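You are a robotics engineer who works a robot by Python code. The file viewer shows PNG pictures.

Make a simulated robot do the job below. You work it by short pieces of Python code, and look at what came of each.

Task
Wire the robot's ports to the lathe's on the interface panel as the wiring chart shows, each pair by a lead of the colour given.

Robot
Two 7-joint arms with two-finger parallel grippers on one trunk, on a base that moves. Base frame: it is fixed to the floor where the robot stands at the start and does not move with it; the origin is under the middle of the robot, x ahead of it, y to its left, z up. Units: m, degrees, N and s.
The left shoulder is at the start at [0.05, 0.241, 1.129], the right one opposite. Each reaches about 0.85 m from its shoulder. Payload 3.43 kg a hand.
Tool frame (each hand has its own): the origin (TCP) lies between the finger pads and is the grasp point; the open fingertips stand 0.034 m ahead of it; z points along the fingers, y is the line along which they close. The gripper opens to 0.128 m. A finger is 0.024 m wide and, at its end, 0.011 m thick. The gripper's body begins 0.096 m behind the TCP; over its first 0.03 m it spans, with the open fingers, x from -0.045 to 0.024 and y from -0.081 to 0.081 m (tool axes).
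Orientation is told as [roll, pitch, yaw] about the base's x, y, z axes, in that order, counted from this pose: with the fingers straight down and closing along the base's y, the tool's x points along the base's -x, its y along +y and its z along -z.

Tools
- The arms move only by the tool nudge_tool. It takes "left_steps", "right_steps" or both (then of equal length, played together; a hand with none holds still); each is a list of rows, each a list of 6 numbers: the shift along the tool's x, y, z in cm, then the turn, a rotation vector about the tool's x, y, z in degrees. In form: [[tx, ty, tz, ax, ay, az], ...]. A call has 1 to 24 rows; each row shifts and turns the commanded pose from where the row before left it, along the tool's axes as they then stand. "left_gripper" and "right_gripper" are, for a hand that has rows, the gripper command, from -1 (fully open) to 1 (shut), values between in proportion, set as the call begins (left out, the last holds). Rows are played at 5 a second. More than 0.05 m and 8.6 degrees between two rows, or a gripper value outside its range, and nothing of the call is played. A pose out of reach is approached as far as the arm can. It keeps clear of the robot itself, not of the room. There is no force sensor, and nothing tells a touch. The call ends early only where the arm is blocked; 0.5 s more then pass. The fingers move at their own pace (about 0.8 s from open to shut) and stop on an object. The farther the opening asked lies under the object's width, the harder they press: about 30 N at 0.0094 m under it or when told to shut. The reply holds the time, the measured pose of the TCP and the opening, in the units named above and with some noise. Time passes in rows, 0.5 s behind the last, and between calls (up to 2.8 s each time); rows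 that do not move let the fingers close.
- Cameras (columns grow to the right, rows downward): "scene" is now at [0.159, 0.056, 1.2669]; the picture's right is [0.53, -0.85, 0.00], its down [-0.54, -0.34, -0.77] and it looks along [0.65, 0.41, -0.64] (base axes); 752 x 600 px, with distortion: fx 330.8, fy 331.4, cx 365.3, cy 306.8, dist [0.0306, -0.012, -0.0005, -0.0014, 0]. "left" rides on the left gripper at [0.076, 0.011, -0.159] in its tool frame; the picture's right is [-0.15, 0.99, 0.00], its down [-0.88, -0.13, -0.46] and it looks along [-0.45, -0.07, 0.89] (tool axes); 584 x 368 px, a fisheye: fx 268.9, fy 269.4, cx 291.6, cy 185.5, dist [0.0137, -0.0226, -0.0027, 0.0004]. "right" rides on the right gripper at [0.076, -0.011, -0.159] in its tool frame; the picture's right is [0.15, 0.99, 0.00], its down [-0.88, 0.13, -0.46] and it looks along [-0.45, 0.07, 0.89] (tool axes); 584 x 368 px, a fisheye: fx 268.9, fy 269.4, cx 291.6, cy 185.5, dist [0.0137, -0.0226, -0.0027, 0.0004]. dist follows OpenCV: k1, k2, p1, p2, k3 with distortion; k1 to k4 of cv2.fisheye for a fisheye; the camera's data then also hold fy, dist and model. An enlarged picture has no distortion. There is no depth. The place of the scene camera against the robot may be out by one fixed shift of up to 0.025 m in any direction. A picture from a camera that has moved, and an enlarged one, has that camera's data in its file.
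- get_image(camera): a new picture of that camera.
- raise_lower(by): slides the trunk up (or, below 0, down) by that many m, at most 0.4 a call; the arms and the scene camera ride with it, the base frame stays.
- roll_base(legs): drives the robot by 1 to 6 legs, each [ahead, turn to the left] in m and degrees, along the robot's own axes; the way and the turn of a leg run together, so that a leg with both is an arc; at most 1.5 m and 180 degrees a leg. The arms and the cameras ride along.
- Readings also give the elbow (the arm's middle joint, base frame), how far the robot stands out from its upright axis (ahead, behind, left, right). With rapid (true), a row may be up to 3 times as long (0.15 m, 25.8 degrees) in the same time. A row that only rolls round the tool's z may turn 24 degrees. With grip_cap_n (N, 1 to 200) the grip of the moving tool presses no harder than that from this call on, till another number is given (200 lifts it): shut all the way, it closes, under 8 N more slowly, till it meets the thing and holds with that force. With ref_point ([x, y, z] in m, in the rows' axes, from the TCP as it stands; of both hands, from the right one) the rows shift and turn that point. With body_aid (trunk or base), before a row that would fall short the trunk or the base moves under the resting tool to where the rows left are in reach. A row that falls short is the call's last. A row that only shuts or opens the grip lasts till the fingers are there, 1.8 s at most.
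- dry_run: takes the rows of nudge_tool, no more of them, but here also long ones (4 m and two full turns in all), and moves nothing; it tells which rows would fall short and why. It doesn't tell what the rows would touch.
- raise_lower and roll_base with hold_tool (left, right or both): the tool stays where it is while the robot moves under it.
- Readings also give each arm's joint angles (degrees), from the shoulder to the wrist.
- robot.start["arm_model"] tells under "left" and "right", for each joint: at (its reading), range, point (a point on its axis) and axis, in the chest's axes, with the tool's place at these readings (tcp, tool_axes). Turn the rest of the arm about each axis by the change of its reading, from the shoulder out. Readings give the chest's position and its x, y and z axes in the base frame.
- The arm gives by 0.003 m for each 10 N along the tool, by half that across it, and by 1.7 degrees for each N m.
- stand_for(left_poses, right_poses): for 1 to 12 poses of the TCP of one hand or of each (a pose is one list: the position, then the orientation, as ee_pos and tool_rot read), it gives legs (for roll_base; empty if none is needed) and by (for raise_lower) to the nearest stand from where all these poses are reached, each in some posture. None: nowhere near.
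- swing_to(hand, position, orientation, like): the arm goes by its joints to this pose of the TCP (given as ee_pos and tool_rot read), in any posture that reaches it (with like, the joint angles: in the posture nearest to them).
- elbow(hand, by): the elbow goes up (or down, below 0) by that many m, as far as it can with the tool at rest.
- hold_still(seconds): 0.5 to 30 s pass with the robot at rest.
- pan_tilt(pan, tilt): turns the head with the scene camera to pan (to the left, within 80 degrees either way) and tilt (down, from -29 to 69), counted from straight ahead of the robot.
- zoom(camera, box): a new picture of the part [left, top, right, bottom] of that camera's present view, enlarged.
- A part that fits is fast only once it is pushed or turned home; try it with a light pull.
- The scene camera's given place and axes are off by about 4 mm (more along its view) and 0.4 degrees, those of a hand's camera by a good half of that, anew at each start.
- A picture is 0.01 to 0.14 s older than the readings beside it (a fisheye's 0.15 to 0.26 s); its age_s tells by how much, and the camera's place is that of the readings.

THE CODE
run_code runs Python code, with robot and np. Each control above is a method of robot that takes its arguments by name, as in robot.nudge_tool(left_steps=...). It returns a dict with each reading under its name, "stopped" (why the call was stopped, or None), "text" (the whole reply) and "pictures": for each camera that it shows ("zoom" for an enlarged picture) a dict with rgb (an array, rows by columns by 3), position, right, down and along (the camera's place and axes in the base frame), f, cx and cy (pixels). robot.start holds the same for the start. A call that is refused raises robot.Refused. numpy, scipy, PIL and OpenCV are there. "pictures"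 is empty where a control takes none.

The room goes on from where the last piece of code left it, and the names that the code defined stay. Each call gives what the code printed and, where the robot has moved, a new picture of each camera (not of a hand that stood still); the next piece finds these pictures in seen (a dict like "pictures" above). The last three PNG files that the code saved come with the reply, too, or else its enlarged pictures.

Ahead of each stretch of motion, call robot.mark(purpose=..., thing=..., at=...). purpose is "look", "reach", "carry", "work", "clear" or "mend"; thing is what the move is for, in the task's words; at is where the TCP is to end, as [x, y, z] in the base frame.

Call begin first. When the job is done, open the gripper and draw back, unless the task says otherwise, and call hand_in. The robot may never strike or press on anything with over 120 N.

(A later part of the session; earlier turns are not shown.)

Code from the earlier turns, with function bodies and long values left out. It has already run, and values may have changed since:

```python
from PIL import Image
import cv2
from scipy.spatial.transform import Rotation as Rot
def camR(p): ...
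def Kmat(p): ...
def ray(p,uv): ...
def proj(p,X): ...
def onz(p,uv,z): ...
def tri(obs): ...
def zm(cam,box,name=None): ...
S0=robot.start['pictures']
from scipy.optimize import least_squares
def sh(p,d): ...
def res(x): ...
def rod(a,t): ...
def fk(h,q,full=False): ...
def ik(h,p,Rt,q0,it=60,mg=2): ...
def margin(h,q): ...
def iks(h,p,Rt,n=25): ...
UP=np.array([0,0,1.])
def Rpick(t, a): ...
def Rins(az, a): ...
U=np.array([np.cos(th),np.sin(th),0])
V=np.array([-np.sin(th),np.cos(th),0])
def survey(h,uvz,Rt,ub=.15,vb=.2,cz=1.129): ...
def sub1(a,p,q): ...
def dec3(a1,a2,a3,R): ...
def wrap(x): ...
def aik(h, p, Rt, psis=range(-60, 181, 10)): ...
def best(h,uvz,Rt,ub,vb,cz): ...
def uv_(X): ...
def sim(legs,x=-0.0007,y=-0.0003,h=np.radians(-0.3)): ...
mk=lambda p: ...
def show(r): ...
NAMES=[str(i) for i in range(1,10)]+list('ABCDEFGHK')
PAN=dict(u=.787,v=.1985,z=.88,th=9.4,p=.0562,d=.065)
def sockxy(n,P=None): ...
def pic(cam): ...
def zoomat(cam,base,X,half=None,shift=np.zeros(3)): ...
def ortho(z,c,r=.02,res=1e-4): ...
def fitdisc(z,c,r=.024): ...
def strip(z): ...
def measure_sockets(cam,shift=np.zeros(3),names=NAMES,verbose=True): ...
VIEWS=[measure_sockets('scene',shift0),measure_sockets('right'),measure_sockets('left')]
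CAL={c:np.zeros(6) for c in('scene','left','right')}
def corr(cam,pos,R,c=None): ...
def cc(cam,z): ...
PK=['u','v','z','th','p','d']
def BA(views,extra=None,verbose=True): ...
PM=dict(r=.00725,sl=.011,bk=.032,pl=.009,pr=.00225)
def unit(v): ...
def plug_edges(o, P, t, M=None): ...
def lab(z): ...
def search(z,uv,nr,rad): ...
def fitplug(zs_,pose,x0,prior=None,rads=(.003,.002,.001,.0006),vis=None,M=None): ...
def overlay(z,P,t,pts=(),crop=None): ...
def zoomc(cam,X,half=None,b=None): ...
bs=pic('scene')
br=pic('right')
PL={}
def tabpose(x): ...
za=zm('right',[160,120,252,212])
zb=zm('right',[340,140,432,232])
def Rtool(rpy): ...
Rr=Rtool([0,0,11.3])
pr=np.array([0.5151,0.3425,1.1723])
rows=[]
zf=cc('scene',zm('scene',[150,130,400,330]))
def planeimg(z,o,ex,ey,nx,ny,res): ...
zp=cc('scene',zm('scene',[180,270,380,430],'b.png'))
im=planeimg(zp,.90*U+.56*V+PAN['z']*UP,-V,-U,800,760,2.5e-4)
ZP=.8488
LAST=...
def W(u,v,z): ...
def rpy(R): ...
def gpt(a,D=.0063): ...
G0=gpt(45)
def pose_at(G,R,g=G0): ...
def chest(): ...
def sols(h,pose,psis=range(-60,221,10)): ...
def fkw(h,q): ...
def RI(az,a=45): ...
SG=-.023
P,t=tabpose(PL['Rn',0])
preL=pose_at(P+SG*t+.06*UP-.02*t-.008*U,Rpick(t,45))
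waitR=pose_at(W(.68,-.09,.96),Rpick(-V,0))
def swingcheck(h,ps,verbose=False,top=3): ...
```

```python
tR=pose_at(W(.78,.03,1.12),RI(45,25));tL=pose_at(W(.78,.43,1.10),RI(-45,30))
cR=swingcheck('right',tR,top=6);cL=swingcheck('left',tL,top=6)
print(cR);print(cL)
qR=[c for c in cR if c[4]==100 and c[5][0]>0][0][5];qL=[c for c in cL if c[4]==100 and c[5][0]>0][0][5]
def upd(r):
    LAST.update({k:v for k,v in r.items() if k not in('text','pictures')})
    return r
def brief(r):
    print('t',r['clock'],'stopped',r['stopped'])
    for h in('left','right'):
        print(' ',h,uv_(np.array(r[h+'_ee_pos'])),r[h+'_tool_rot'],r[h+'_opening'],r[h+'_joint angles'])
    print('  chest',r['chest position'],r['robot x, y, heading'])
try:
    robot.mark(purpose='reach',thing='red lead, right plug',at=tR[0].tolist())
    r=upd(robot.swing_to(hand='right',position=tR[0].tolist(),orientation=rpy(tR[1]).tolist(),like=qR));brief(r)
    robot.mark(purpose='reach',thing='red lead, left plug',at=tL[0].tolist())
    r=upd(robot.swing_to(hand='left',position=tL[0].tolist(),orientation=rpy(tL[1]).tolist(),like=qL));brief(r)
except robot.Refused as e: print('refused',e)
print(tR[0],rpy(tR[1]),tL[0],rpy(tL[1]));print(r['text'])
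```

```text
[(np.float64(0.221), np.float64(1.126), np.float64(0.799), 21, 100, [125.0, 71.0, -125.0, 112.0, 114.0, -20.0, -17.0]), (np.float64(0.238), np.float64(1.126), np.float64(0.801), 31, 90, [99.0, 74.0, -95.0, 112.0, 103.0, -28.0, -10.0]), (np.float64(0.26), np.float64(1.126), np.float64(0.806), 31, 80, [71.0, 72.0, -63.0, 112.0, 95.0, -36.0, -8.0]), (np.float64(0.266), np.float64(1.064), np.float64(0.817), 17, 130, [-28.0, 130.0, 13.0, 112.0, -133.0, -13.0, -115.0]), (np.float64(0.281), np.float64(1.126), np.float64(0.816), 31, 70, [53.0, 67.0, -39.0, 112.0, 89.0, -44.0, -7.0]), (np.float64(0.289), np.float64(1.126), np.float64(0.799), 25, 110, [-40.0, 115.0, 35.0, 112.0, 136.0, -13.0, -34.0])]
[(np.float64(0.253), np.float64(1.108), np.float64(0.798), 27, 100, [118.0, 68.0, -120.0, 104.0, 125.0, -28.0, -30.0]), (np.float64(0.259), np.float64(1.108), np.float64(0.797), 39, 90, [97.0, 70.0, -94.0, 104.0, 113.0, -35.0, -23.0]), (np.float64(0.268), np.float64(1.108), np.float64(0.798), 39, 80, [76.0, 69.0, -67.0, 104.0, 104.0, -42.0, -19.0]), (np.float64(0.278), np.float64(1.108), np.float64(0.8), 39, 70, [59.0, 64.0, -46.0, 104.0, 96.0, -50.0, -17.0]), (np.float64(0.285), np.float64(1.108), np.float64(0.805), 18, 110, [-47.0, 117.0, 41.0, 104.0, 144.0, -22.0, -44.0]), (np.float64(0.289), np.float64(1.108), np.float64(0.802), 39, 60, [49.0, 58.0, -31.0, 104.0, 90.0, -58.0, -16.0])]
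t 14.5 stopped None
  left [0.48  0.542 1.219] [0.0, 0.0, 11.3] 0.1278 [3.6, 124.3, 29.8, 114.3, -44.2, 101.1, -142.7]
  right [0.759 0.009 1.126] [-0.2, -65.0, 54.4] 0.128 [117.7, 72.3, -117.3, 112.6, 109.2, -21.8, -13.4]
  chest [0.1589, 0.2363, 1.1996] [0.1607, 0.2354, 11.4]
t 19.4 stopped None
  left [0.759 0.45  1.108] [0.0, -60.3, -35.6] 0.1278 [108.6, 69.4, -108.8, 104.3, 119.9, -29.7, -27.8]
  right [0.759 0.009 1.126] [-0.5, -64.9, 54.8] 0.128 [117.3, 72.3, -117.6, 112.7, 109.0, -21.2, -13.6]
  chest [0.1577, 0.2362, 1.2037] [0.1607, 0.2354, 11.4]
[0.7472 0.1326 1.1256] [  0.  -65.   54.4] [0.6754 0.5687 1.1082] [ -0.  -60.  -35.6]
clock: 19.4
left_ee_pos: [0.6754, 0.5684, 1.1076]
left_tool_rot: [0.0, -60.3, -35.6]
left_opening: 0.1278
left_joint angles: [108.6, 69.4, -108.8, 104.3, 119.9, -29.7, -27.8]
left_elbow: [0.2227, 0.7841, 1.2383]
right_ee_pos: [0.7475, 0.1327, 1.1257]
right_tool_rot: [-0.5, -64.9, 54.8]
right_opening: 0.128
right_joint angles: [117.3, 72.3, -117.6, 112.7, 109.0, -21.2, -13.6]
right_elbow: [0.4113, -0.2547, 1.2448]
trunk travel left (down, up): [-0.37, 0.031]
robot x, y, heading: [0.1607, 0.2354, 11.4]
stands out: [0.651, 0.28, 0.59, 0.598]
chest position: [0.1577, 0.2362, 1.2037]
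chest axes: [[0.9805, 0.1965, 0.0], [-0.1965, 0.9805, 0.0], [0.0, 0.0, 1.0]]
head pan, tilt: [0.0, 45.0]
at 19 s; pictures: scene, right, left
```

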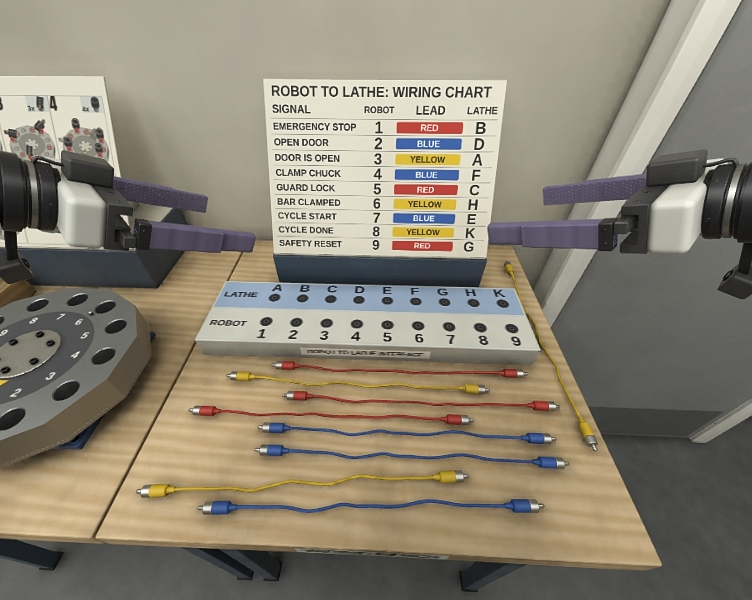

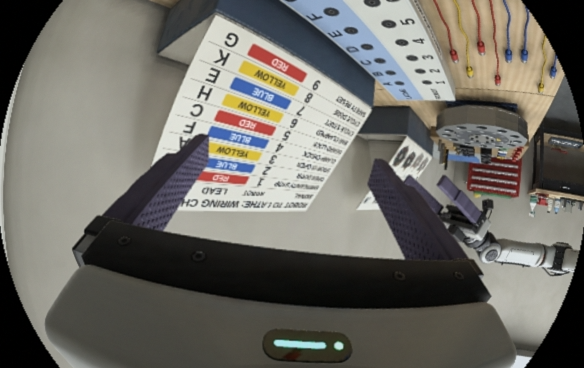

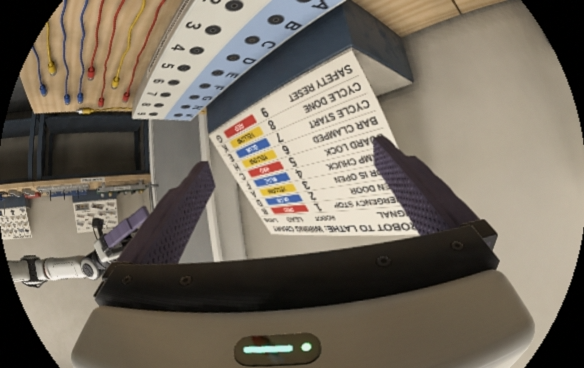

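```python
def measure(cam,names=NAMES,verbose=False):
    b=pic(cam);bc=cc(cam,b);H,Wd=b['rgb'].shape[:2];out={}
    for n in names:
        X=sockxy(n)
        if (X-b['position'])@b['along']<0.07: continue
        uv=proj(bc,X)[0]
        if not(22<uv[0]<Wd-22 and 15<uv[1]<H-15): continue
        z=zoomat(cam,bc,X);f=fitdisc(cc(cam,z),X)
        if f and f['e']<1.6 and .0105<f['r']<.012 and f['n']>=66:
            out[n]=np.array([(f['uv'][0]-z['cx'])/z['f'],(f['uv'][1]-z['cy'])/z['f']])
            if verbose: print(cam,n,np.round((f['X']-X)@np.array([U,V]).T*1000,1),round(f['r']*1000,2),f['n'],round(f['e'],1))
    return dict(cam=cam,pos=b['position'].copy(),R=camR(b),obs=out)
new=[measure(c) for c in('scene','left','right')];print([list(v['obs']) for v in new])
VIEWS+=new;s_=BA(VIEWS)
# nominal camera mounts
MOUNT={}
for h,sg in(('left',1),('right',-1)):
    p=S0[h];Rt=Rtool([0,0,0]);MOUNT[h]=(np.array([.076,.011*sg,-.159]),Rt.T@camR(p))
for h,tg in(('left',tL),('right',tR)):
    p=pic(h);print(h,(p['position']-tg[0])@tg[1],np.degrees(Rot.from_matrix(MOUNT[h][1].T@tg[1].T@camR(p)).as_rotvec()));print(MOUNT[h][1].T,'\n',(tg[1].T@camR(p)).T)
CMD={'left':tL,'right':tR}
from scipy.spatial.transform import Slerp
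def seg(A,B,n,g=G0,ease=False,bow=None):
    GA=A[0]+A[1]@g;GB=B[0]+B[1]@g;sl=Slerp([0,1],Rot.from_matrix([A[1],B[1]]));out=[]
    for i in range(1,n+1):
        f=i/n
        if ease: f=.5*f+.5*(1-np.cos(np.pi*f))/2
        R=sl(f).as_matrix();G=GA+(GB-GA)*f
        if bow is not None: G=G+np.array(bow)*4*f*(1-f)
        out.append((G-R@g,R))
    return out
def need(A,B,dl=.035,da=7.5):
    return int(max(1,np.ceil(np.linalg.norm(A[0]-B[0])/dl),np.ceil(np.degrees(Rot.from_matrix(A[1].T@B[1]).magnitude())/da)))
def rows(h,poses):
    p,R=CMD[h];out=[]
    for p2,R2 in poses:
        out.append([float(x) for x in np.r_[R.T@(p2-p)*100,np.degrees(Rot.from_matrix(R.T@R2).as_rotvec())]]);p,R=p2,R2
    return out
def pad(L,Rr,h0='left'):
    n=max(len(L),len(Rr))
    return (L+[L[-1]]*(n-len(L)) if L else L),(Rr+[Rr[-1]]*(n-len(Rr)) if Rr else Rr)
def dry(L=[],R=[]):
    L,R=pad(list(L),list(R));kw={}
    if L: kw['left_steps']=rows('left',L)
    if R: kw['right_steps']=rows('right',R)
    print(robot.dry_run(**kw)['text'])
def gcmd(w): return float(np.clip(1-2*w/.128,-1,1))
def go(L=[],R=[],lw=None,rw=None,quiet=False,**kw):
    L,R=pad(list(L),list(R))
    if L: kw['left_steps']=rows('left',L)
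    if R: kw['right_steps']=rows('right',R)
    if lw is not None: kw['left_gripper']=gcmd(lw)
    if rw is not None: kw['right_gripper']=gcmd(rw)
    r=upd(robot.nudge_tool(**kw))
    if L: CMD['left']=L[-1]
    if R: CMD['right']=R[-1]
    print('t',r['clock'],'stopped',r['stopped'],'chest z',r['chest position'][2])
    for h in('left','right'):
        if (h=='left' and L) or (h=='right' and R):
            e=np.array(r[h+'_ee_pos'])-CMD[h][0];er=np.degrees(Rot.from_matrix(Rtool(r[h+'_tool_rot'])@CMD[h][1].T).as_rotvec())
            print(' ',h,'err mm',np.round([e@U*1e3,e@V*1e3,e[2]*1e3],1),'deg',np.round(er,1),'open',r[h+'_opening'],np.round(r[h+'_joint angles']).astype(int).tolist())
    if r['stopped']: print(r['text'])
    return r
def rollp(R,t,deg):   # lean the hand's top toward the robot about the plug's axis
    return Rot.from_rotvec(-np.sign(t@V)*t*np.radians(deg)).as_matrix()@R
P,t=tabpose(PL['Rn',0])
preL=pose_at(P+SG*t+.05*UP-.008*U,rollp(Rpick(t,45),t,10));print('tool z',uv_(preL[1][:,2]))
waitR=pose_at(W(.70,-.06,.97),Rpick(-V,0))
nL=need(tL,preL);nR=need(tR,waitR);print(nL,nR)
pathL=seg(tL,preL,nL,bow=.03*UP);pathR=seg(tR,waitR,nL)
print([ (lambda s:max([int(x[0]) for x in s if x[2][5]<0],default=None))(sols('left',p)) for p in pathL])
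dry(pathL,pathR)
```

```text
[['1', '2', '3', '4', '5', '6', '7', '8', '9', 'A', 'B', 'C', 'D', 'E', 'F', 'G', 'H', 'K'], ['3', '4', '5', '6', '7', '8', '9', 'B', 'C', 'D', 'E', 'F', 'G', 'H', 'K'], ['1', '2', '3', '4', '5', 'A', 'B', 'C', 'D', 'E']]
{'u': 0.77949, 'v': 0.19616, 'z': 0.88486, 'th': 9.03255, 'p': 0.05596, 'd': 0.0641} sd [0.0007 0.0009 0.001  0.0633 0.0001 0.0002] rms 0.4786686314124136
scene [-7.6758 -8.3778  2.8126] [ 0.1424 -0.2472  0.0638]
left [-1.0902  0.1566  0.9764] [-0.0268  0.0805 -0.0331]
right [0.2552 0.3077 1.7897] [-0.0066  0.0126 -0.0419]
left [ 0.079   0.0131 -0.1586] [-0.2152 -0.0884  0.1338]
[[-0.1463  0.9892 -0.0004]
 [-0.8797 -0.1303 -0.4573]
 [-0.4524 -0.0665  0.8893]] 
 [[-0.1491  0.9888 -0.0001]
 [-0.8777 -0.1324 -0.4606]
 [-0.4555 -0.0685  0.8876]]
right [ 0.0768 -0.0111 -0.1598] [ 0.0973 -0.2434 -0.2769]
[[ 0.1475  0.9891 -0.0032]
 [-0.8803  0.1298 -0.4564]
 [-0.451   0.0701  0.8898]] 
 [[ 0.1498  0.9887  0.0028]
 [-0.8803  0.1347 -0.4549]
 [-0.4501  0.0657  0.8906]]
tool z [ 0.123  0.707 -0.696]
15 11
[39, 40, 40, 41, 42, 42, 40, 34, 35, 30, 28, 26, 21, 19, 16]
every row is in reach
at 19 s; pictures: scene, 197_zoom.png, 198_zoom.png, 199_zoom.png
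```

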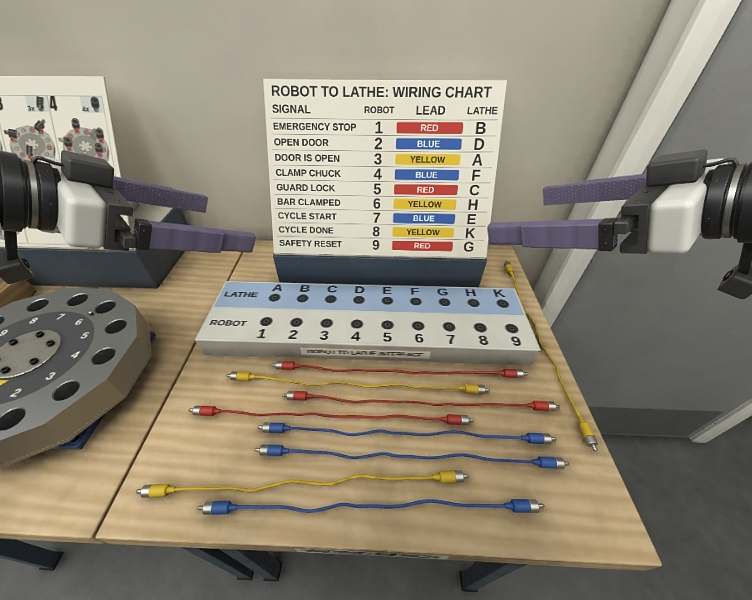

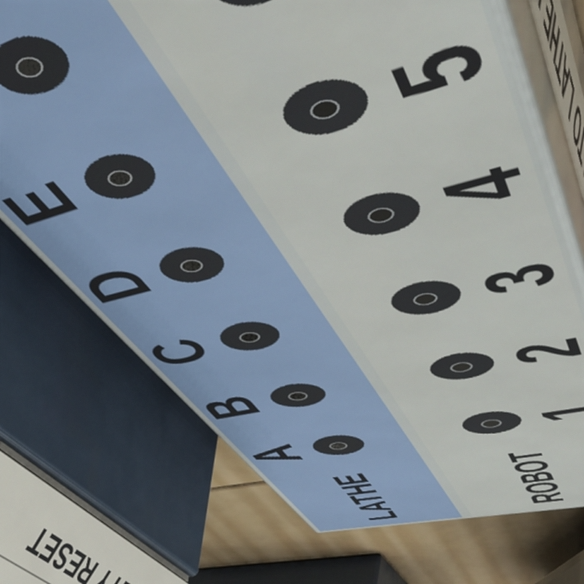

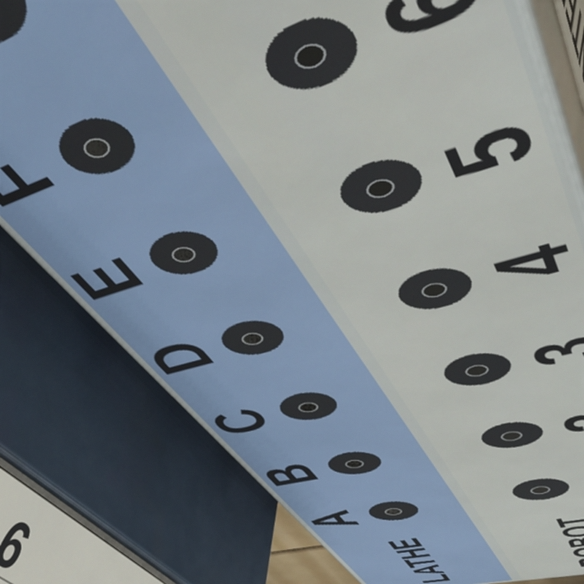

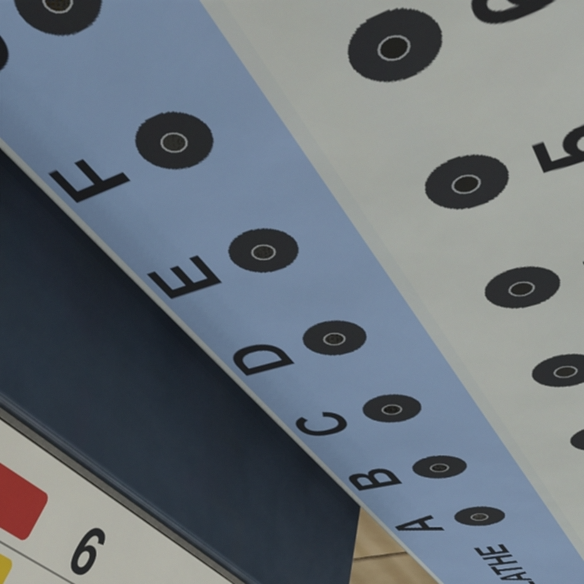

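```python
robot.mark(purpose='reach',thing='red lead, left plug',at=pose_at(P+SG*t,Rpick(t,45))[0].tolist())
r=go(pathL,pathR,lw=.024,rw=.024)
REL={'left':[],'right':[]}
def logrel():
    for h in('left','right'):
        p=pic(h);Rt=Rtool(LAST[h+'_tool_rot']);pt=np.array(LAST[h+'_ee_pos'])
        a=(p['position']-pt)@Rt;b=(p['position']-CMD[h][0])@CMD[h][1]
        ra=np.degrees(Rot.from_matrix(MOUNT[h][1].T@Rt.T@camR(p)).as_rotvec());rb=np.degrees(Rot.from_matrix(MOUNT[h][1].T@CMD[h][1].T@camR(p)).as_rotvec())
        REL[h].append(np.r_[a,ra,b,rb]);print(h,'vs reading',a*1e3,np.round(ra,2),'vs cmd',b*1e3,np.round(rb,2))
logrel()
new=[measure(c) for c in('scene','left','right')];print([list(v['obs']) for v in new])
VIEWS+=new;s_=BA(VIEWS)
zz=[zoomc('scene',P-.012*t),zoomc('left',P-.012*t)]
x,e,n,_=fitplug(zz,tabpose,PL['Rn',0]);print(uv_(x[:3]),x,e,n,PL['Rn',0])
for z,nm in zip(zz,'ab'): Image.fromarray(overlay(z,*tabpose(x))).save(nm+'.png')
```

```text
t 23.0 stopped None chest z 1.2039
  left err mm [ 0.5  1.  -0.1] deg [0.2 0.1 0.1] open 0.0235 [101, -7, -130, 71, 92, -96, -16]
  right err mm [0.8 0.5 0.8] deg [0.2 0.1 0.1] open 0.0243 [117, 48, -122, 93, 108, -78, -50]
left vs reading [  76.3031   11.4608 -157.8617] [ 0.04 -0.05 -0.12] vs cmd [  76.4233   12.0429 -157.1905] [ 0.21 -0.12 -0.16]
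right vs reading [  77.3129   -8.1884 -158.2854] [-0.02 -0.21  0.02] vs cmd [  77.3572   -9.3588 -158.7548] [-0.23 -0.1  -0.04]
[['1', '5', '6', '7', '8', '9', 'A', 'B', 'G', 'H', 'K'], ['1', '2', 'A', 'B'], ['8', '9', 'H', 'K']]
{'u': 0.77885, 'v': 0.19617, 'z': 0.88352, 'th': 9.04596, 'p': 0.05613, 'd': 0.06426} sd [0.0005 0.0004 0.0005 0.0523 0.0001 0.0001] rms 0.49369672249438734
scene [-7.8676 -7.3592  1.4659] [ 0.1171 -0.2467  0.0538]
left [-0.8433 -0.6884 -0.5441] [ 0.001   0.1236 -0.0046]
right [ 0.0879 -0.6072  0.7399] [ 0.0138  0.0149 -0.0474]
[0.71  0.393 0.846] [0.6367 0.5033 0.8464 1.711 ] 0.5798822758136818 100 [0.6365 0.5022 0.8488 1.7344]
at 23 s; pictures: scene, right, left, a.png, b.png
```

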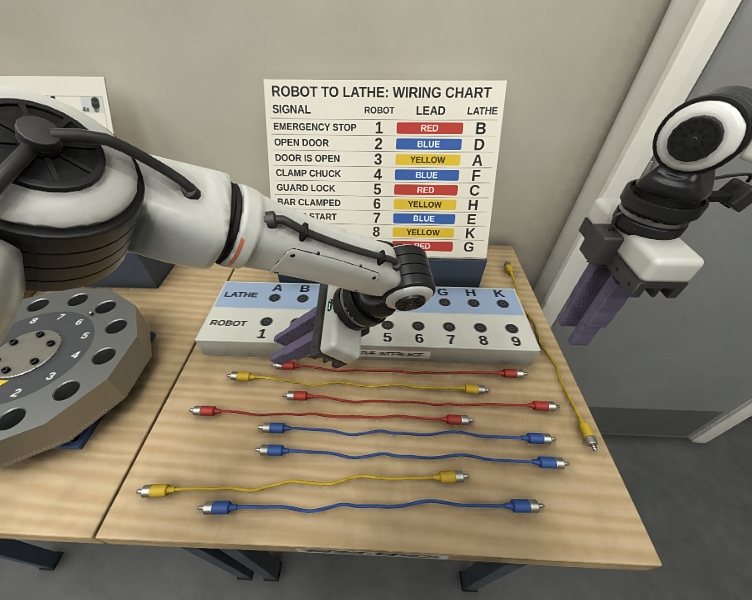

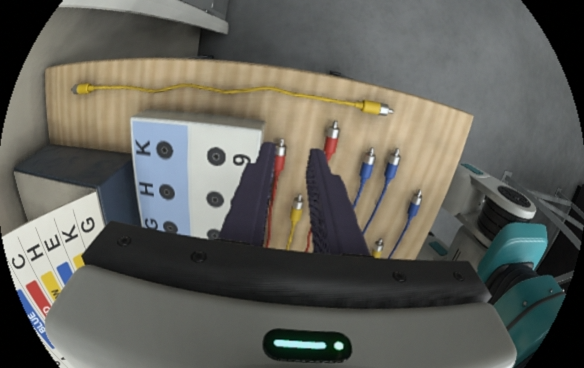

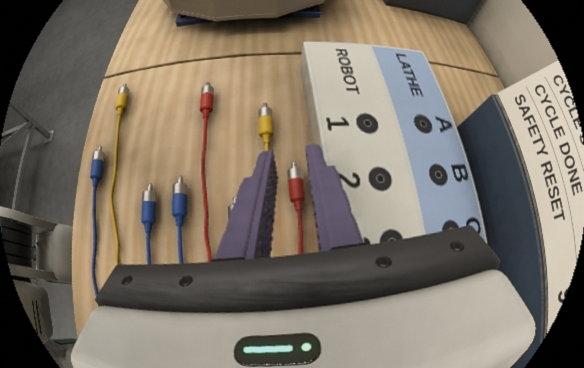

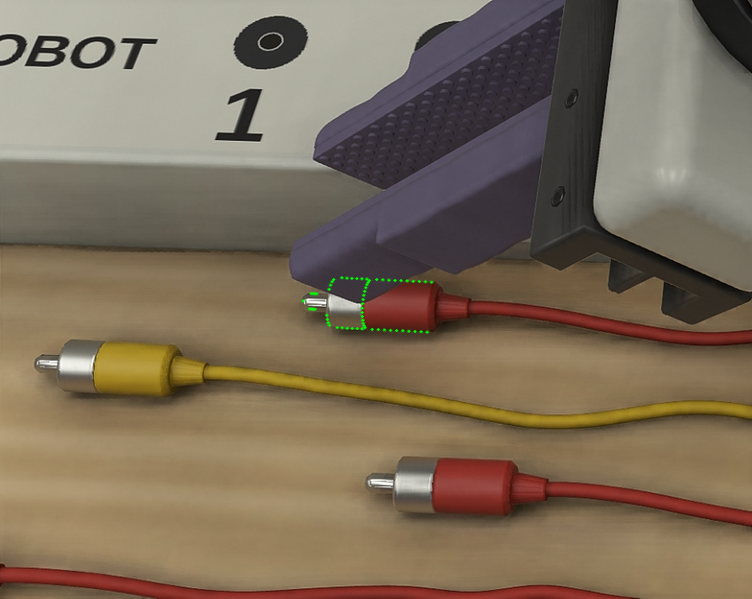

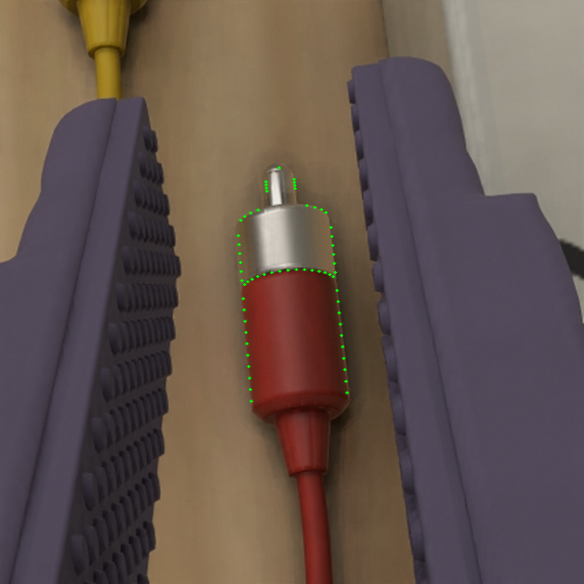

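```python
def orth(M):
    u,s,vt=np.linalg.svd(M);return u@vt
MOUNT['left']=(np.array([.0765,.0113,-.1585]),orth(np.array([[-0.1475,0.9891,0],[-0.8797,-0.1310,-0.4570],[-0.4521,-0.0674,0.8894]]).T))
MOUNT['right']=(np.array([.0765,-.0113,-.1585]),orth(np.array([[0.1475,0.9891,0],[-0.8797,0.1310,-0.4570],[-0.4521,0.0674,0.8894]]).T))
def nomcam(h,ps): return ps[0]+ps[1]@MOUNT[h][0],ps[1]@MOUNT[h][1]
for v,h,ps in((VIEWS[4],'left',tL),(VIEWS[5],'right',tR),(VIEWS[7],'left',CMD['left']),(VIEWS[8],'right',CMD['right'])):
    assert v['cam']==h;v['pos'],v['R']=nomcam(h,ps);v['sig']=(6e-4,.12)
for v in VIEWS: v.setdefault('sig',(1e-3,.1))
def nrm(z,uv): return np.array([(uv[0]-z['cx'])/z['f'],(uv[1]-z['cy'])/z['f']])
FING=[('right',(.012,-.064,.034),nrm(za,(333,122))),('right',(-.012,-.064,.034),nrm(za,(333,288))),('right',(.012,.064,.034),nrm(zb,(204,139))),('right',(-.012,.064,.034),nrm(zb,(159,285))),
      ('left',(.012,-.012,.034),nrm(zz[1],(143,98))),('left',(.012,.012,.034),nrm(zz[1],(352,67)))]
def BA(views,verbose=True):
    cams=['scene','left','right']
    x0=np.r_[[PAN[k] for k in PK],np.concatenate([CAL[c] for c in cams]),.0011,np.zeros(6*len(views))]
    def f(x):
        P=dict(zip(PK,x[:6]));C={c:x[6+6*i:12+6*i] for i,c in enumerate(cams)};r=[]
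        SX={n:sockxy(n,P) for n in NAMES}
        for i,v in enumerate(views):
            e=x[25+6*i:31+6*i];p,R=corr(v['cam'],v['pos'],v['R'],C[v['cam']]+e)
            if v['obs']:
                Y=(np.array([SX[n] for n in v['obs']])-p)@R
                r+=list(((Y[:,:2]/Y[:,2:]-np.array(list(v['obs'].values())))*Y[:,2:]/8e-5).ravel())
            r+=list(e[:3]/v['sig'][0])+list(e[3:]/np.radians(v['sig'][1]))
        for c in cams:
            r+=list(C[c][:3]/(.013 if c=='scene' else .002))+list(C[c][3:]/np.radians(.35 if c=='scene' else .25))
        for h,X,n in FING:
            p,R=corr(h,*MOUNT[h],C[h]);X=np.array(X)+[0,np.sign(X[1])*x[24],0];Y=(X-p)@R
            r+=list((Y[:2]/Y[2]-n)*Y[2]/4e-4)
        r+=[(P['p']-.056)/4e-5,(x[24]-.001)/4e-4]
        return np.array(r)
    s=least_squares(f,x0,x_scale='jac',loss='soft_l1',f_scale=2)
    PAN.update(dict(zip(PK,map(float,s.x[:6]))))
    for i,c in enumerate(cams): CAL[c]=s.x[6+6*i:12+6*i]
    if verbose:
        cov=np.linalg.inv(s.jac.T@s.jac)
        print({k:round(v,5) for k,v in PAN.items()},'sd',np.sqrt(np.diag(cov))[:6],'rms',round(s.fun.std(),2),s.x[24])
        for c in cams: print(c,CAL[c][:3]*1000,np.degrees(CAL[c][3:]))
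    return s
s_=BA(VIEWS)
print(np.round(s_.x[25:].reshape(-1,6)*[1e3,1e3,1e3,57.3,57.3,57.3],2))
class View:
    def __init__(s,cam,sockets=True):
        s.cam=cam;s.b=pic(cam)
        s.nom=(s.b['position'],camR(s.b)) if cam=='scene' else nomcam(cam,CMD[cam])
        s.sig=(1e-3,.1) if cam=='scene' else (7e-4,.15);s.obs={};s.e=np.zeros(6);s.setpose()
        if sockets: s.locate()
    def setpose(s): s.p,s.R=corr(s.cam,*s.nom,CAL[s.cam]+s.e)
    def fix(s,z):
        q=dict(z);q['position']=s.p;q['right'],q['down'],q['along']=s.R.T;return q
    def zoom(s,X,half=None): return s.fix(zoomat(s.cam,s.fix(s.b),X,half))
    def locate(s,names=None):
        H,Wd=s.b['rgb'].shape[:2];bc=s.fix(s.b)
        for n in names or [n for n in NAMES if n not in FILLED]:
            X=sockxy(n)
            if (X-s.p)@s.R[:,2]<0.07 or (s.p-X)[2]/np.linalg.norm(s.p-X)<.2: continue
            uv=proj(bc,X)[0]
            if not(22<uv[0]<Wd-22 and 15<uv[1]<H-15): continue
            z=s.zoom(X);f=fitdisc(z,X)
            if f and f['e']<1.8 and .0107<f['r']<.0118 and f['n']>=62 and np.linalg.norm(f['X']-X)<.007: s.obs[n]=nrm(z,f['uv'])
        if s.obs:
            SX=np.array([sockxy(n) for n in s.obs]);O=np.array(list(s.obs.values()))
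            def f(e):
                p,R=corr(s.cam,*s.nom,CAL[s.cam]+e);Y=(SX-p)@R
                return np.r_[((Y[:,:2]/Y[:,2:]-O)*Y[:,2:]/8e-5).ravel(),e[:3]/s.sig[0],e[3:]/np.radians(s.sig[1])]
            r=least_squares(f,np.zeros(6),x_scale=1e-3,loss='soft_l1',f_scale=2);s.e=r.x;s.setpose()
    def rec(s): return dict(cam=s.cam,pos=s.nom[0],R=s.nom[1],obs=s.obs,sig=s.sig)
    def tool(s):
        p,R=corr(s.cam,*MOUNT[s.cam]);Rt=s.R@R.T;return s.p-Rt@p,Rt
FILLED=set()
vs,vl,vr=View('scene'),View('left'),View('right')
for key,vv in((('Y7',0),vl),(('R5',0),vl),(('B4',0),vl),(('B3',0),vl),(('B4',1),vr),(('R6',1),vr),(('Ys',1),vr)):
    P,t=tabpose(PL[key]);x,e,n,_=fitplug([vs.zoom(P-.012*t),vv.zoom(P-.012*t)],tabpose,PL[key]);print(key,uv_(x[:3]),x[2].round(4),(x[2]-PAN['z']).round(4),round(e,2),n)
for v in(vl,vr): print(v.cam,list(v.obs),uv_(1e3*(v.tool()[0]-CMD[v.cam][0])))
Image.fromarray(vl.zoom(tabpose(PL['Rn',0])[0],80)['rgb']).save('a.png')
```

```text
{'u': 0.77925, 'v': 0.19628, 'z': 0.88478, 'th': 9.12279, 'p': 0.05601, 'd': 0.06412} sd [0.0004 0.0004 0.0004 0.06   0.     0.0001] rms 0.56 0.0009062106088472533
scene [-7.3471 -8.4765  2.1222] [ 0.1093 -0.294   0.0001]
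left [-0.2445 -1.9834 -0.3849] [-0.0916  0.1193 -0.0552]
right [-0.0991  0.2468  0.4582] [ 0.0219  0.0145 -0.129 ]
[[ 0.21 -0.04  0.01  0.   -0.02  0.  ]
 [ 0.25  0.04  0.83 -0.01  0.05 -0.03]
 [-0.42  0.65  0.78 -0.03 -0.02  0.03]
 [ 0.03  0.11  0.07  0.01 -0.01 -0.  ]
 [-0.25 -0.13 -0.34 -0.11 -0.    0.02]
 [-0.    0.13  0.16  0.11  0.01 -0.03]
 [-0.28 -0.12 -0.06 -0.    0.01 -0.  ]
 [ 0.33 -0.19  0.09  0.12  0.05 -0.07]
 [ 0.57 -0.07 -0.5  -0.09  0.02  0.02]]
('Y7', 0) [0.687 0.464 0.847] 0.847 -0.0378 0.52 124
('R5', 0) [0.621 0.502 0.847] 0.8469 -0.0379 0.55 121
('B4', 0) [0.597 0.386 0.847] 0.8472 -0.0376 0.5 119
('B3', 0) [0.563 0.381 0.847] 0.8468 -0.038 0.46 122
('B4', 1) [ 0.595 -0.044  0.847] 0.847 -0.0378 0.59 122
('R6', 1) [ 0.648 -0.07   0.847] 0.847 -0.0378 0.47 118
('Ys', 1) [ 0.588 -0.104  0.847] 0.8468 -0.0379 0.37 123
left ['1', '2', 'A', 'B'] [ 0.613  0.506 -0.017]
right ['8', '9', 'G', 'H', 'K'] [-0.598 -0.306  0.766]
at 23 s; pictures: a.png
```

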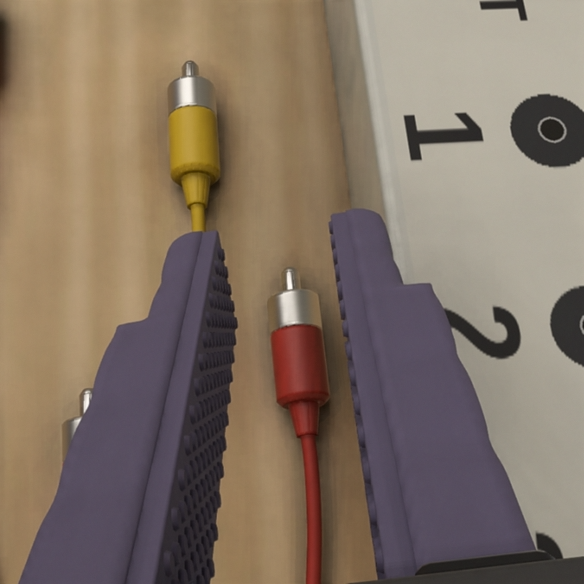

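```python
ZP=.8469;ZT=ZP-.0073
def tabfit(views,x0,rads=(.003,.002,.001,.0006)):
    P,t=tabpose(x0);zz=[v.zoom(P-.012*t) for v in views];x0=np.array(x0);x0[2]=ZP
    x,e,n,_=fitplug(zz,tabpose,x0,prior=lambda x:np.array([(x[2]-ZP)/3e-5]),rads=rads)
    return x,e,n,zz
for key in PL:
    if key in(('Rn',0),): continue
    PL[key]=tabfit([vs],PL[key])[0]
x,e,n,zz=tabfit([vl],PL['Rn',0]);PL['Rn',0]=x;print(uv_(x[:3]),np.degrees(x[3])-9.4,e,n)
def fingerpts(ps,w):
    out=[]
    for sg in(1,-1):
        for (z0,z1,th_) in((-.010,.034,.011),(-.085,-.010,.017)):
            for xx in(-.012,.012):
                for z in np.linspace(z0,z1,8):
                    for yy in(0,th_): out.append([xx,sg*(w/2+yy),z])
        for xx in(-.045,.024): out.append([xx,sg*.081,-.096]);out.append([xx,sg*.1,-.126])
    return ps[0]+np.array(out)@ps[1].T
def panelframe():
    t=np.radians(PAN['th']);return sockxy('5'),np.array([np.cos(t),np.sin(t),0]),np.array([-np.sin(t),np.cos(t),0])
def clear(ps,w):
    X=fingerpts(ps,w);c,a,b=panelframe();Y=X-c
    d=np.max([-.048-Y@a,Y@a-.112,Y@b-.337,-.262-Y@b,Y[:,2]],axis=0)
    return round((X[:,2].min()-ZT)*1e3,1),round(d.min()*1e3,1)
def tightpath(h,x,off,w=.019):
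    P,t=tabpose(x);G=P+SG*t-off;c,a,b=panelframe();gap=-.048-(P+SG*t-c)@a
    R1=rollp(Rpick(t,45),t,10);cdir=R1[:,1]*np.sign(R1[:,1]@U)
    s1=pose_at(G-cdir*(w/2-.0073-.0016),R1,gpt(45,.0025))
    push=max(0,.0243+.0015-gap)
    s2=pose_at(G-a*(push+w/2-.0073),Rpick(t,45))
    print('gap',gap,'push',push)
    return s1,s2
off=vl.tool()[0]-CMD['left'][0]
s1,s2=tightpath('left',x,off)
A=CMD['left'];mid=(s1[0]+.015*(UP-.17*U),s1[1])
path=seg(A,mid,3)+seg(mid,s1,2)+seg(s1,s2,3)
for p in path: print(clear((p[0]+off,p[1]),.019),uv_(p[0]+p[1]@G0))
dry(path)
```

```text
[0.711 0.392 0.847] 88.56729871458504 0.7166344048315898 59
gap 0.021566422408752367 push 0.004233577591247633
(np.float64(38.3), np.float64(6.8)) [0.703 0.369 0.888]
(np.float64(27.3), np.float64(5.5)) [0.705 0.369 0.877]
(np.float64(16.2), np.float64(4.1)) [0.706 0.369 0.866]
(np.float64(8.7), np.float64(2.8)) [0.707 0.369 0.858]
(np.float64(1.2), np.float64(1.5)) [0.709 0.369 0.851]
(np.float64(1.1), np.float64(1.7)) [0.707 0.369 0.849]
(np.float64(1.0), np.float64(1.9)) [0.705 0.369 0.848]
(np.float64(1.0), np.float64(2.1)) [0.703 0.369 0.847]
every row is in reach
at 23 s; pictures: scene, 338_zoom.png, 339_zoom.png, 340_zoom.png
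```

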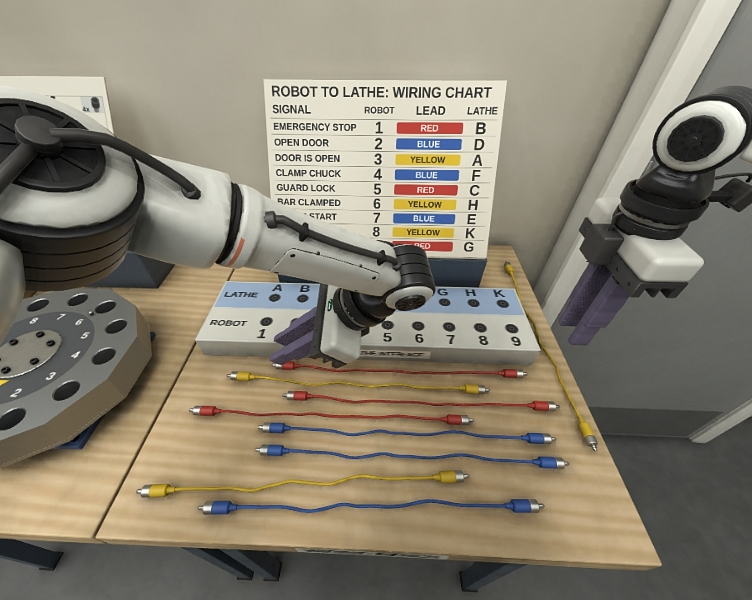

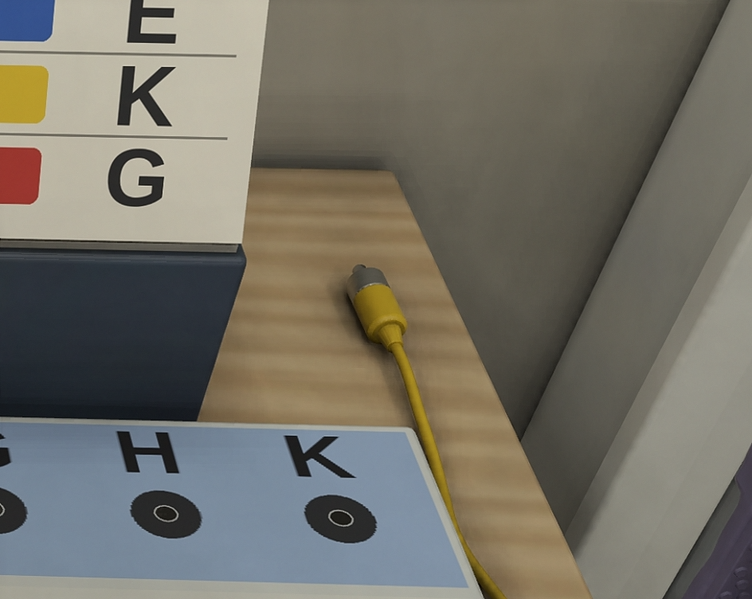

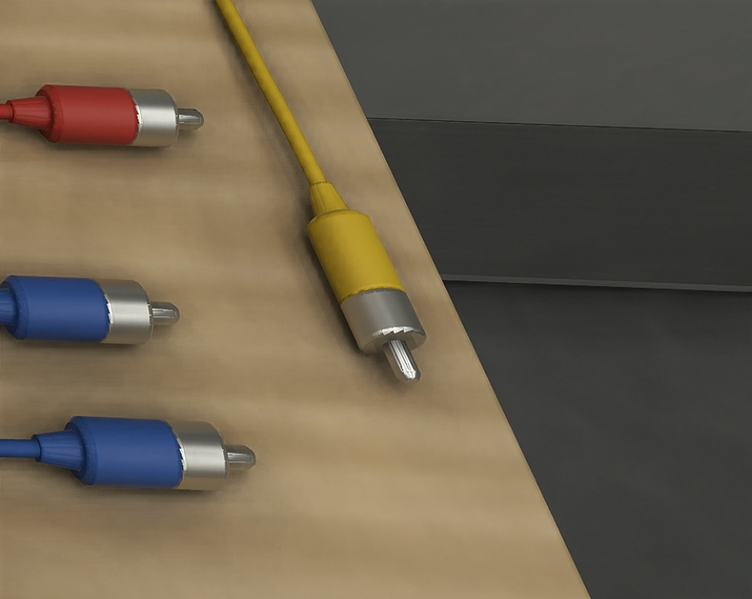

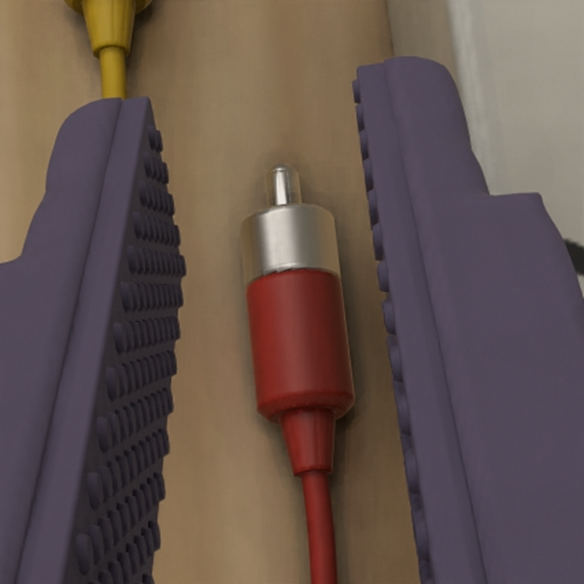

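```python
robot.mark(purpose='reach',thing='red lead, left plug',at=s2[0].tolist())
r=go(path,lw=.0195)
vl=View('left');vs=View('scene',False)
x,e,n,zz=tabfit([vl],PL['Rn',0]-np.r_[.004*U,0]);P,t=tabpose(x)
tp=vl.tool();print(list(vl.obs),uv_(1e3*(tp[0]-CMD['left'][0])),'plug grip point in tool',(P+SG*t-tp[0])@tp[1]*1e3,G0*1e3,t@tp[1],e,n)
Image.fromarray(overlay(zz[0],P,t)).save('a.png');Image.fromarray(vs.zoom(P)['rgb']).save('b.png')
```

```text
t 24.8 stopped None chest z 1.2054
  left err mm [-0.1  0.4  0.1] deg [-0.3 -0.   0. ] open 0.0197 [89, -9, -128, 57, 89, -97, -29]
['1', '2'] [0.502 0.353 2.233] plug grip point in tool [-7.8912  2.1653 32.4857] [-7.5452  0.     29.5452] [0.7042 0.0181 0.7098] 0.6755660237592404 58
at 25 s; pictures: scene, left, a.png, b.png
```

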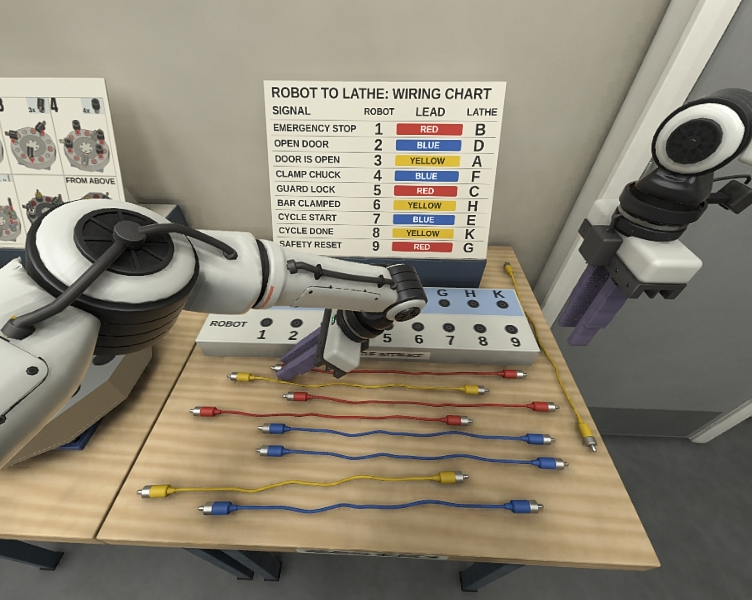

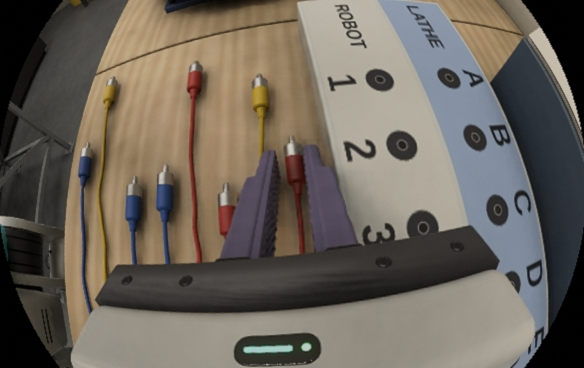

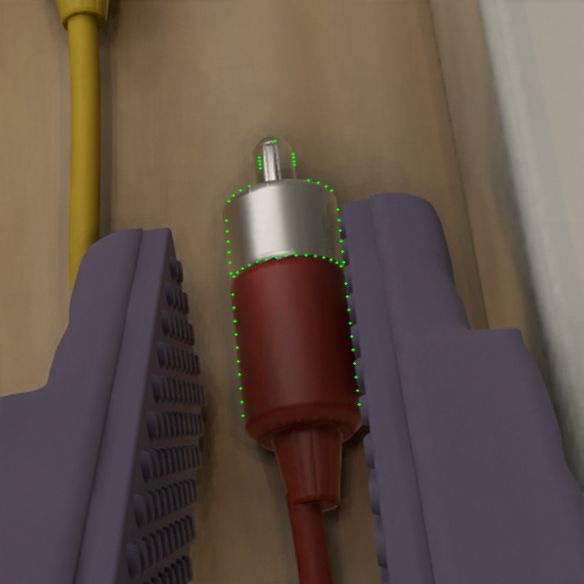

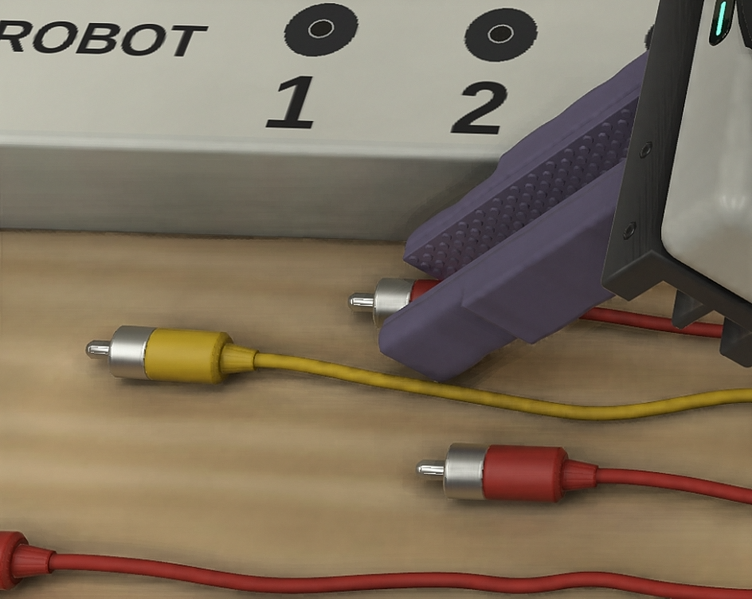

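```python
for n in '123ABC':
    X=sockxy(n);z=vl.zoom(X);f=fitdisc(z,X)
    print(n,None if f is None else (uv_((f['X']-X)*1e3),round(f['r']*1e3,2),f['n'],round(f['e'],2)))
vs=View('scene');print(list(vs.obs),vs.e)
z=vs.zoom(P,25);im=z['rgb'].copy();w=.0195
for sg in(1,-1):
    for xx in(-.012,.012):
        for yy in(.001,.011):
            for zz_ in(.034,-.010):
                X=CMD['left'][0]+CMD['left'][1]@[xx,sg*(w/2+yy),zz_]
                cv2.drawMarker(im,tuple(np.round(proj(z,X)[0]).astype(int)),(0,255,0),cv2.MARKER_CROSS,10,1)
Image.fromarray(im).save('a.png')
Image.fromarray(ortho(vl.zoom(sockxy('B')),sockxy('B'),.024)[0]).save('b.png')
x2,e,n,s=fitplug([vl.zoom(P-.012*t)],tabpose,x,rads=(.001,.0006));print(x2-x,e)
x2,e,n,s=fitplug([vl.zoom(P-.012*t),vs.zoom(P-.012*t)],tabpose,x,rads=(.001,.0006));print(x2-x,e)
```

```text
1 (array([ 0.012, -0.085,  0.   ]), np.float64(11.04), 90, 1.09)
2 (array([0.002, 0.041, 0.   ]), np.float64(10.97), 90, 0.6)
3 (array([0.003, 0.563, 0.   ]), np.float64(10.92), 56, 0.44)
A (array([-2.264, -1.676,  0.   ]), np.float64(10.8), 90, 1.33)
B (array([-2.369, -0.737,  0.   ]), np.float64(10.72), 90, 0.82)
C (array([-2.488,  0.385,  0.   ]), np.float64(10.76), 90, 1.02)
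['1', '2', '6', '7', '8', '9', 'G', 'H', 'K'] [ 0.0004  0.0001  0.      0.0003 -0.0006  0.0001]
[-0.      0.0003 -0.0007 -0.0004] 0.7698898743058211
[-0.      0.0003 -0.0009  0.001 ] 0.6656516946360742
at 25 s; pictures: a.png, b.png
```

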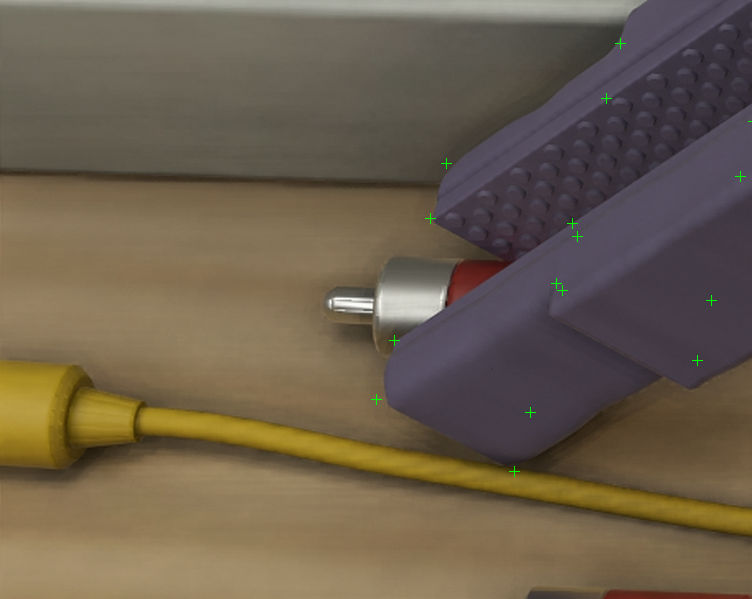

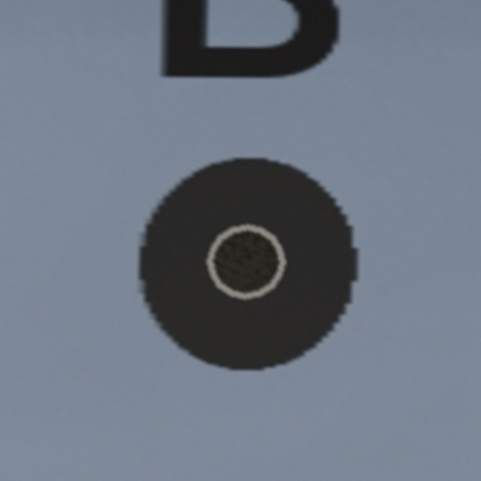

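```python
v0=View('left',False);print(v0.b['age_s'],v0.b['position'],v0.p)
obs_={}
for n in '123ABCD':
    X=sockxy(n);z=v0.zoom(X);f=fitdisc(z,X)
    print(n,None if f is None else (uv_((f['X']-X)*1e3),round(f['r']*1e3,2),f['n'],round(f['e'],2)),z['f'],z['cx'],z['cy'])
    if f: obs_[n]=nrm(z,f['uv'])
SX=np.array([sockxy(n) for n in obs_]);O=np.array(list(obs_.values()))
def f(e):
    p,R=corr('left',*v0.nom,CAL['left']+e);Y=(SX-p)@R
    return ((Y[:,:2]/Y[:,2:]-O)*Y[:,2:]*1e3).ravel()
s=least_squares(f,np.zeros(6),x_scale=1e-3);print(s.x[:3]*1e3,np.degrees(s.x[3:]),s.fun)
v0.e=s.x;v0.setpose();tp=v0.tool();print(uv_(1e3*(tp[0]-CMD['left'][0])),uv_(1e3*(v0.p-View('left',False).p)),np.degrees(Rot.from_matrix(tp[1]@CMD['left'][1].T).as_rotvec()))
Image.fromarray(v0.b['rgb']).save('a.png')
```

```text
0.218 [0.6559 0.41   1.0394] [0.655  0.4094 1.0403]
1 (array([-1.627, -2.387,  0.   ]), np.float64(10.83), 90, 1.19) 1216.6 -192.2 872.8
2 (array([-1.495, -1.254,  0.   ]), np.float64(10.78), 90, 0.69) 1314.9 -329.3 535.3
3 (array([-1.378,  0.126,  0.   ]), np.float64(10.75), 56, 0.51) 1196.9 -402.9 60.2
A (array([-4.981, -4.091,  0.   ]), np.float64(10.59), 90, 1.56) 825.1 -380.8 767.9
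B (array([-4.895, -2.046,  0.   ]), np.float64(10.53), 90, 0.9) 828.6 -480.2 521.1
C (array([-4.795, -0.036,  0.   ]), np.float64(10.6), 90, 0.88) 730.7 -513.4 191.2
D None 308.0 -76.6 -76.6
[-6.0465  0.7764 -0.5438] [ 0.2661  2.0682 -0.5667] [ 0.0305  0.0204 -0.0272 -0.0608 -0.0028  0.0772 -0.0006  0.0081  0.0115
  0.0022 -0.0114 -0.0471]
[ 0.356 -0.176  0.638] [-6.05  -0.121  0.914] [ 0.3297 -2.1329 -0.1063]
at 25 s; pictures: a.png
```

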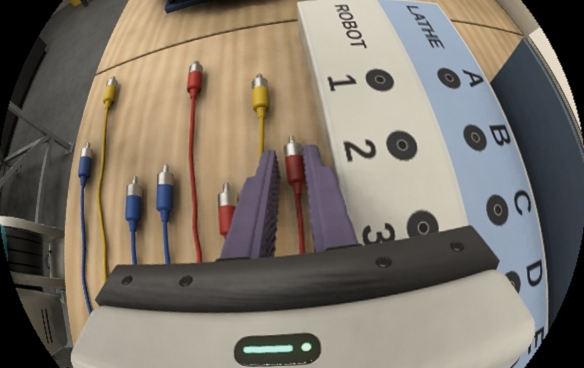

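```python
r=go([CMD['left']],lw=0)
def handpose(x):
    a=x[3];b=x[4];t=np.array([np.cos(a)*np.cos(b),np.sin(b),np.sin(a)*np.cos(b)]);return np.array(x[:3]),t
HX0=np.r_[G0-SG*unit([1,0,1]),np.radians(45),0]
def toolcam(h,z):
    q=dict(z);p,R=corr(h,*MOUNT[h]);q['position']=p;q['right'],q['down'],q['along']=R.T;return q
def visf(o,X,w=.0146):
    # hidden by a finger?
    ok=np.ones(len(X),bool)
    for f in np.linspace(.0,.25,26):
        Y=X+(o-X)*f
        ok&=~((np.abs(Y[:,0])<.0125)&(Y[:,2]<.0345)&(np.abs(Y[:,1])>w/2-.0004)&(np.abs(Y[:,1])<w/2+.012))
    return ok
def inhand(h,x0=None,rads=(.003,.002,.001,.0006,.0004)):
    x0=HX0 if x0 is None else x0
    b=toolcam(h,pic(h));P,t=handpose(x0)
    z=toolcam(h,zoomat(h,b,P-.008*t,half=40))
    x,e,n,s=fitplug([z],handpose,x0,prior=lambda x:np.r_[(x[:3]-HX0[:3])/.003,(x[3]-HX0[3])/.1,x[4]/.03],rads=rads,vis=visf)
    sd=np.sqrt(np.diag(np.linalg.inv(s.jac.T@s.jac)))
    print(h,'shoulder mm',np.round(x[:3]*1e3,2),'nominal',np.round(HX0[:3]*1e3,1),'ang',np.round(np.degrees(x[3:]),1),'sd',np.round(sd[:3]*1e3,2),np.round(np.degrees(sd[3:]),2),round(e,2),n)
    return x,z
xL,z=inhand('left');Image.fromarray(overlay(z,*handpose(xL))).save('a.png')
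```

```text
t 25.6 stopped None chest z 1.2054
  left err mm [-0.2  0.5 -0. ] deg [-0.3 -0.   0. ] open 0.0136 [89, -9, -128, 57, 89, -97, -29]
left shoulder mm [12.49 -1.16 36.34] nominal [ 8.7  0.  45.8] ang [47.4 -5.7] sd [0.66 0.18 2.42] [1.57 0.28] 0.67 32
at 26 s; pictures: scene, left, a.png
```

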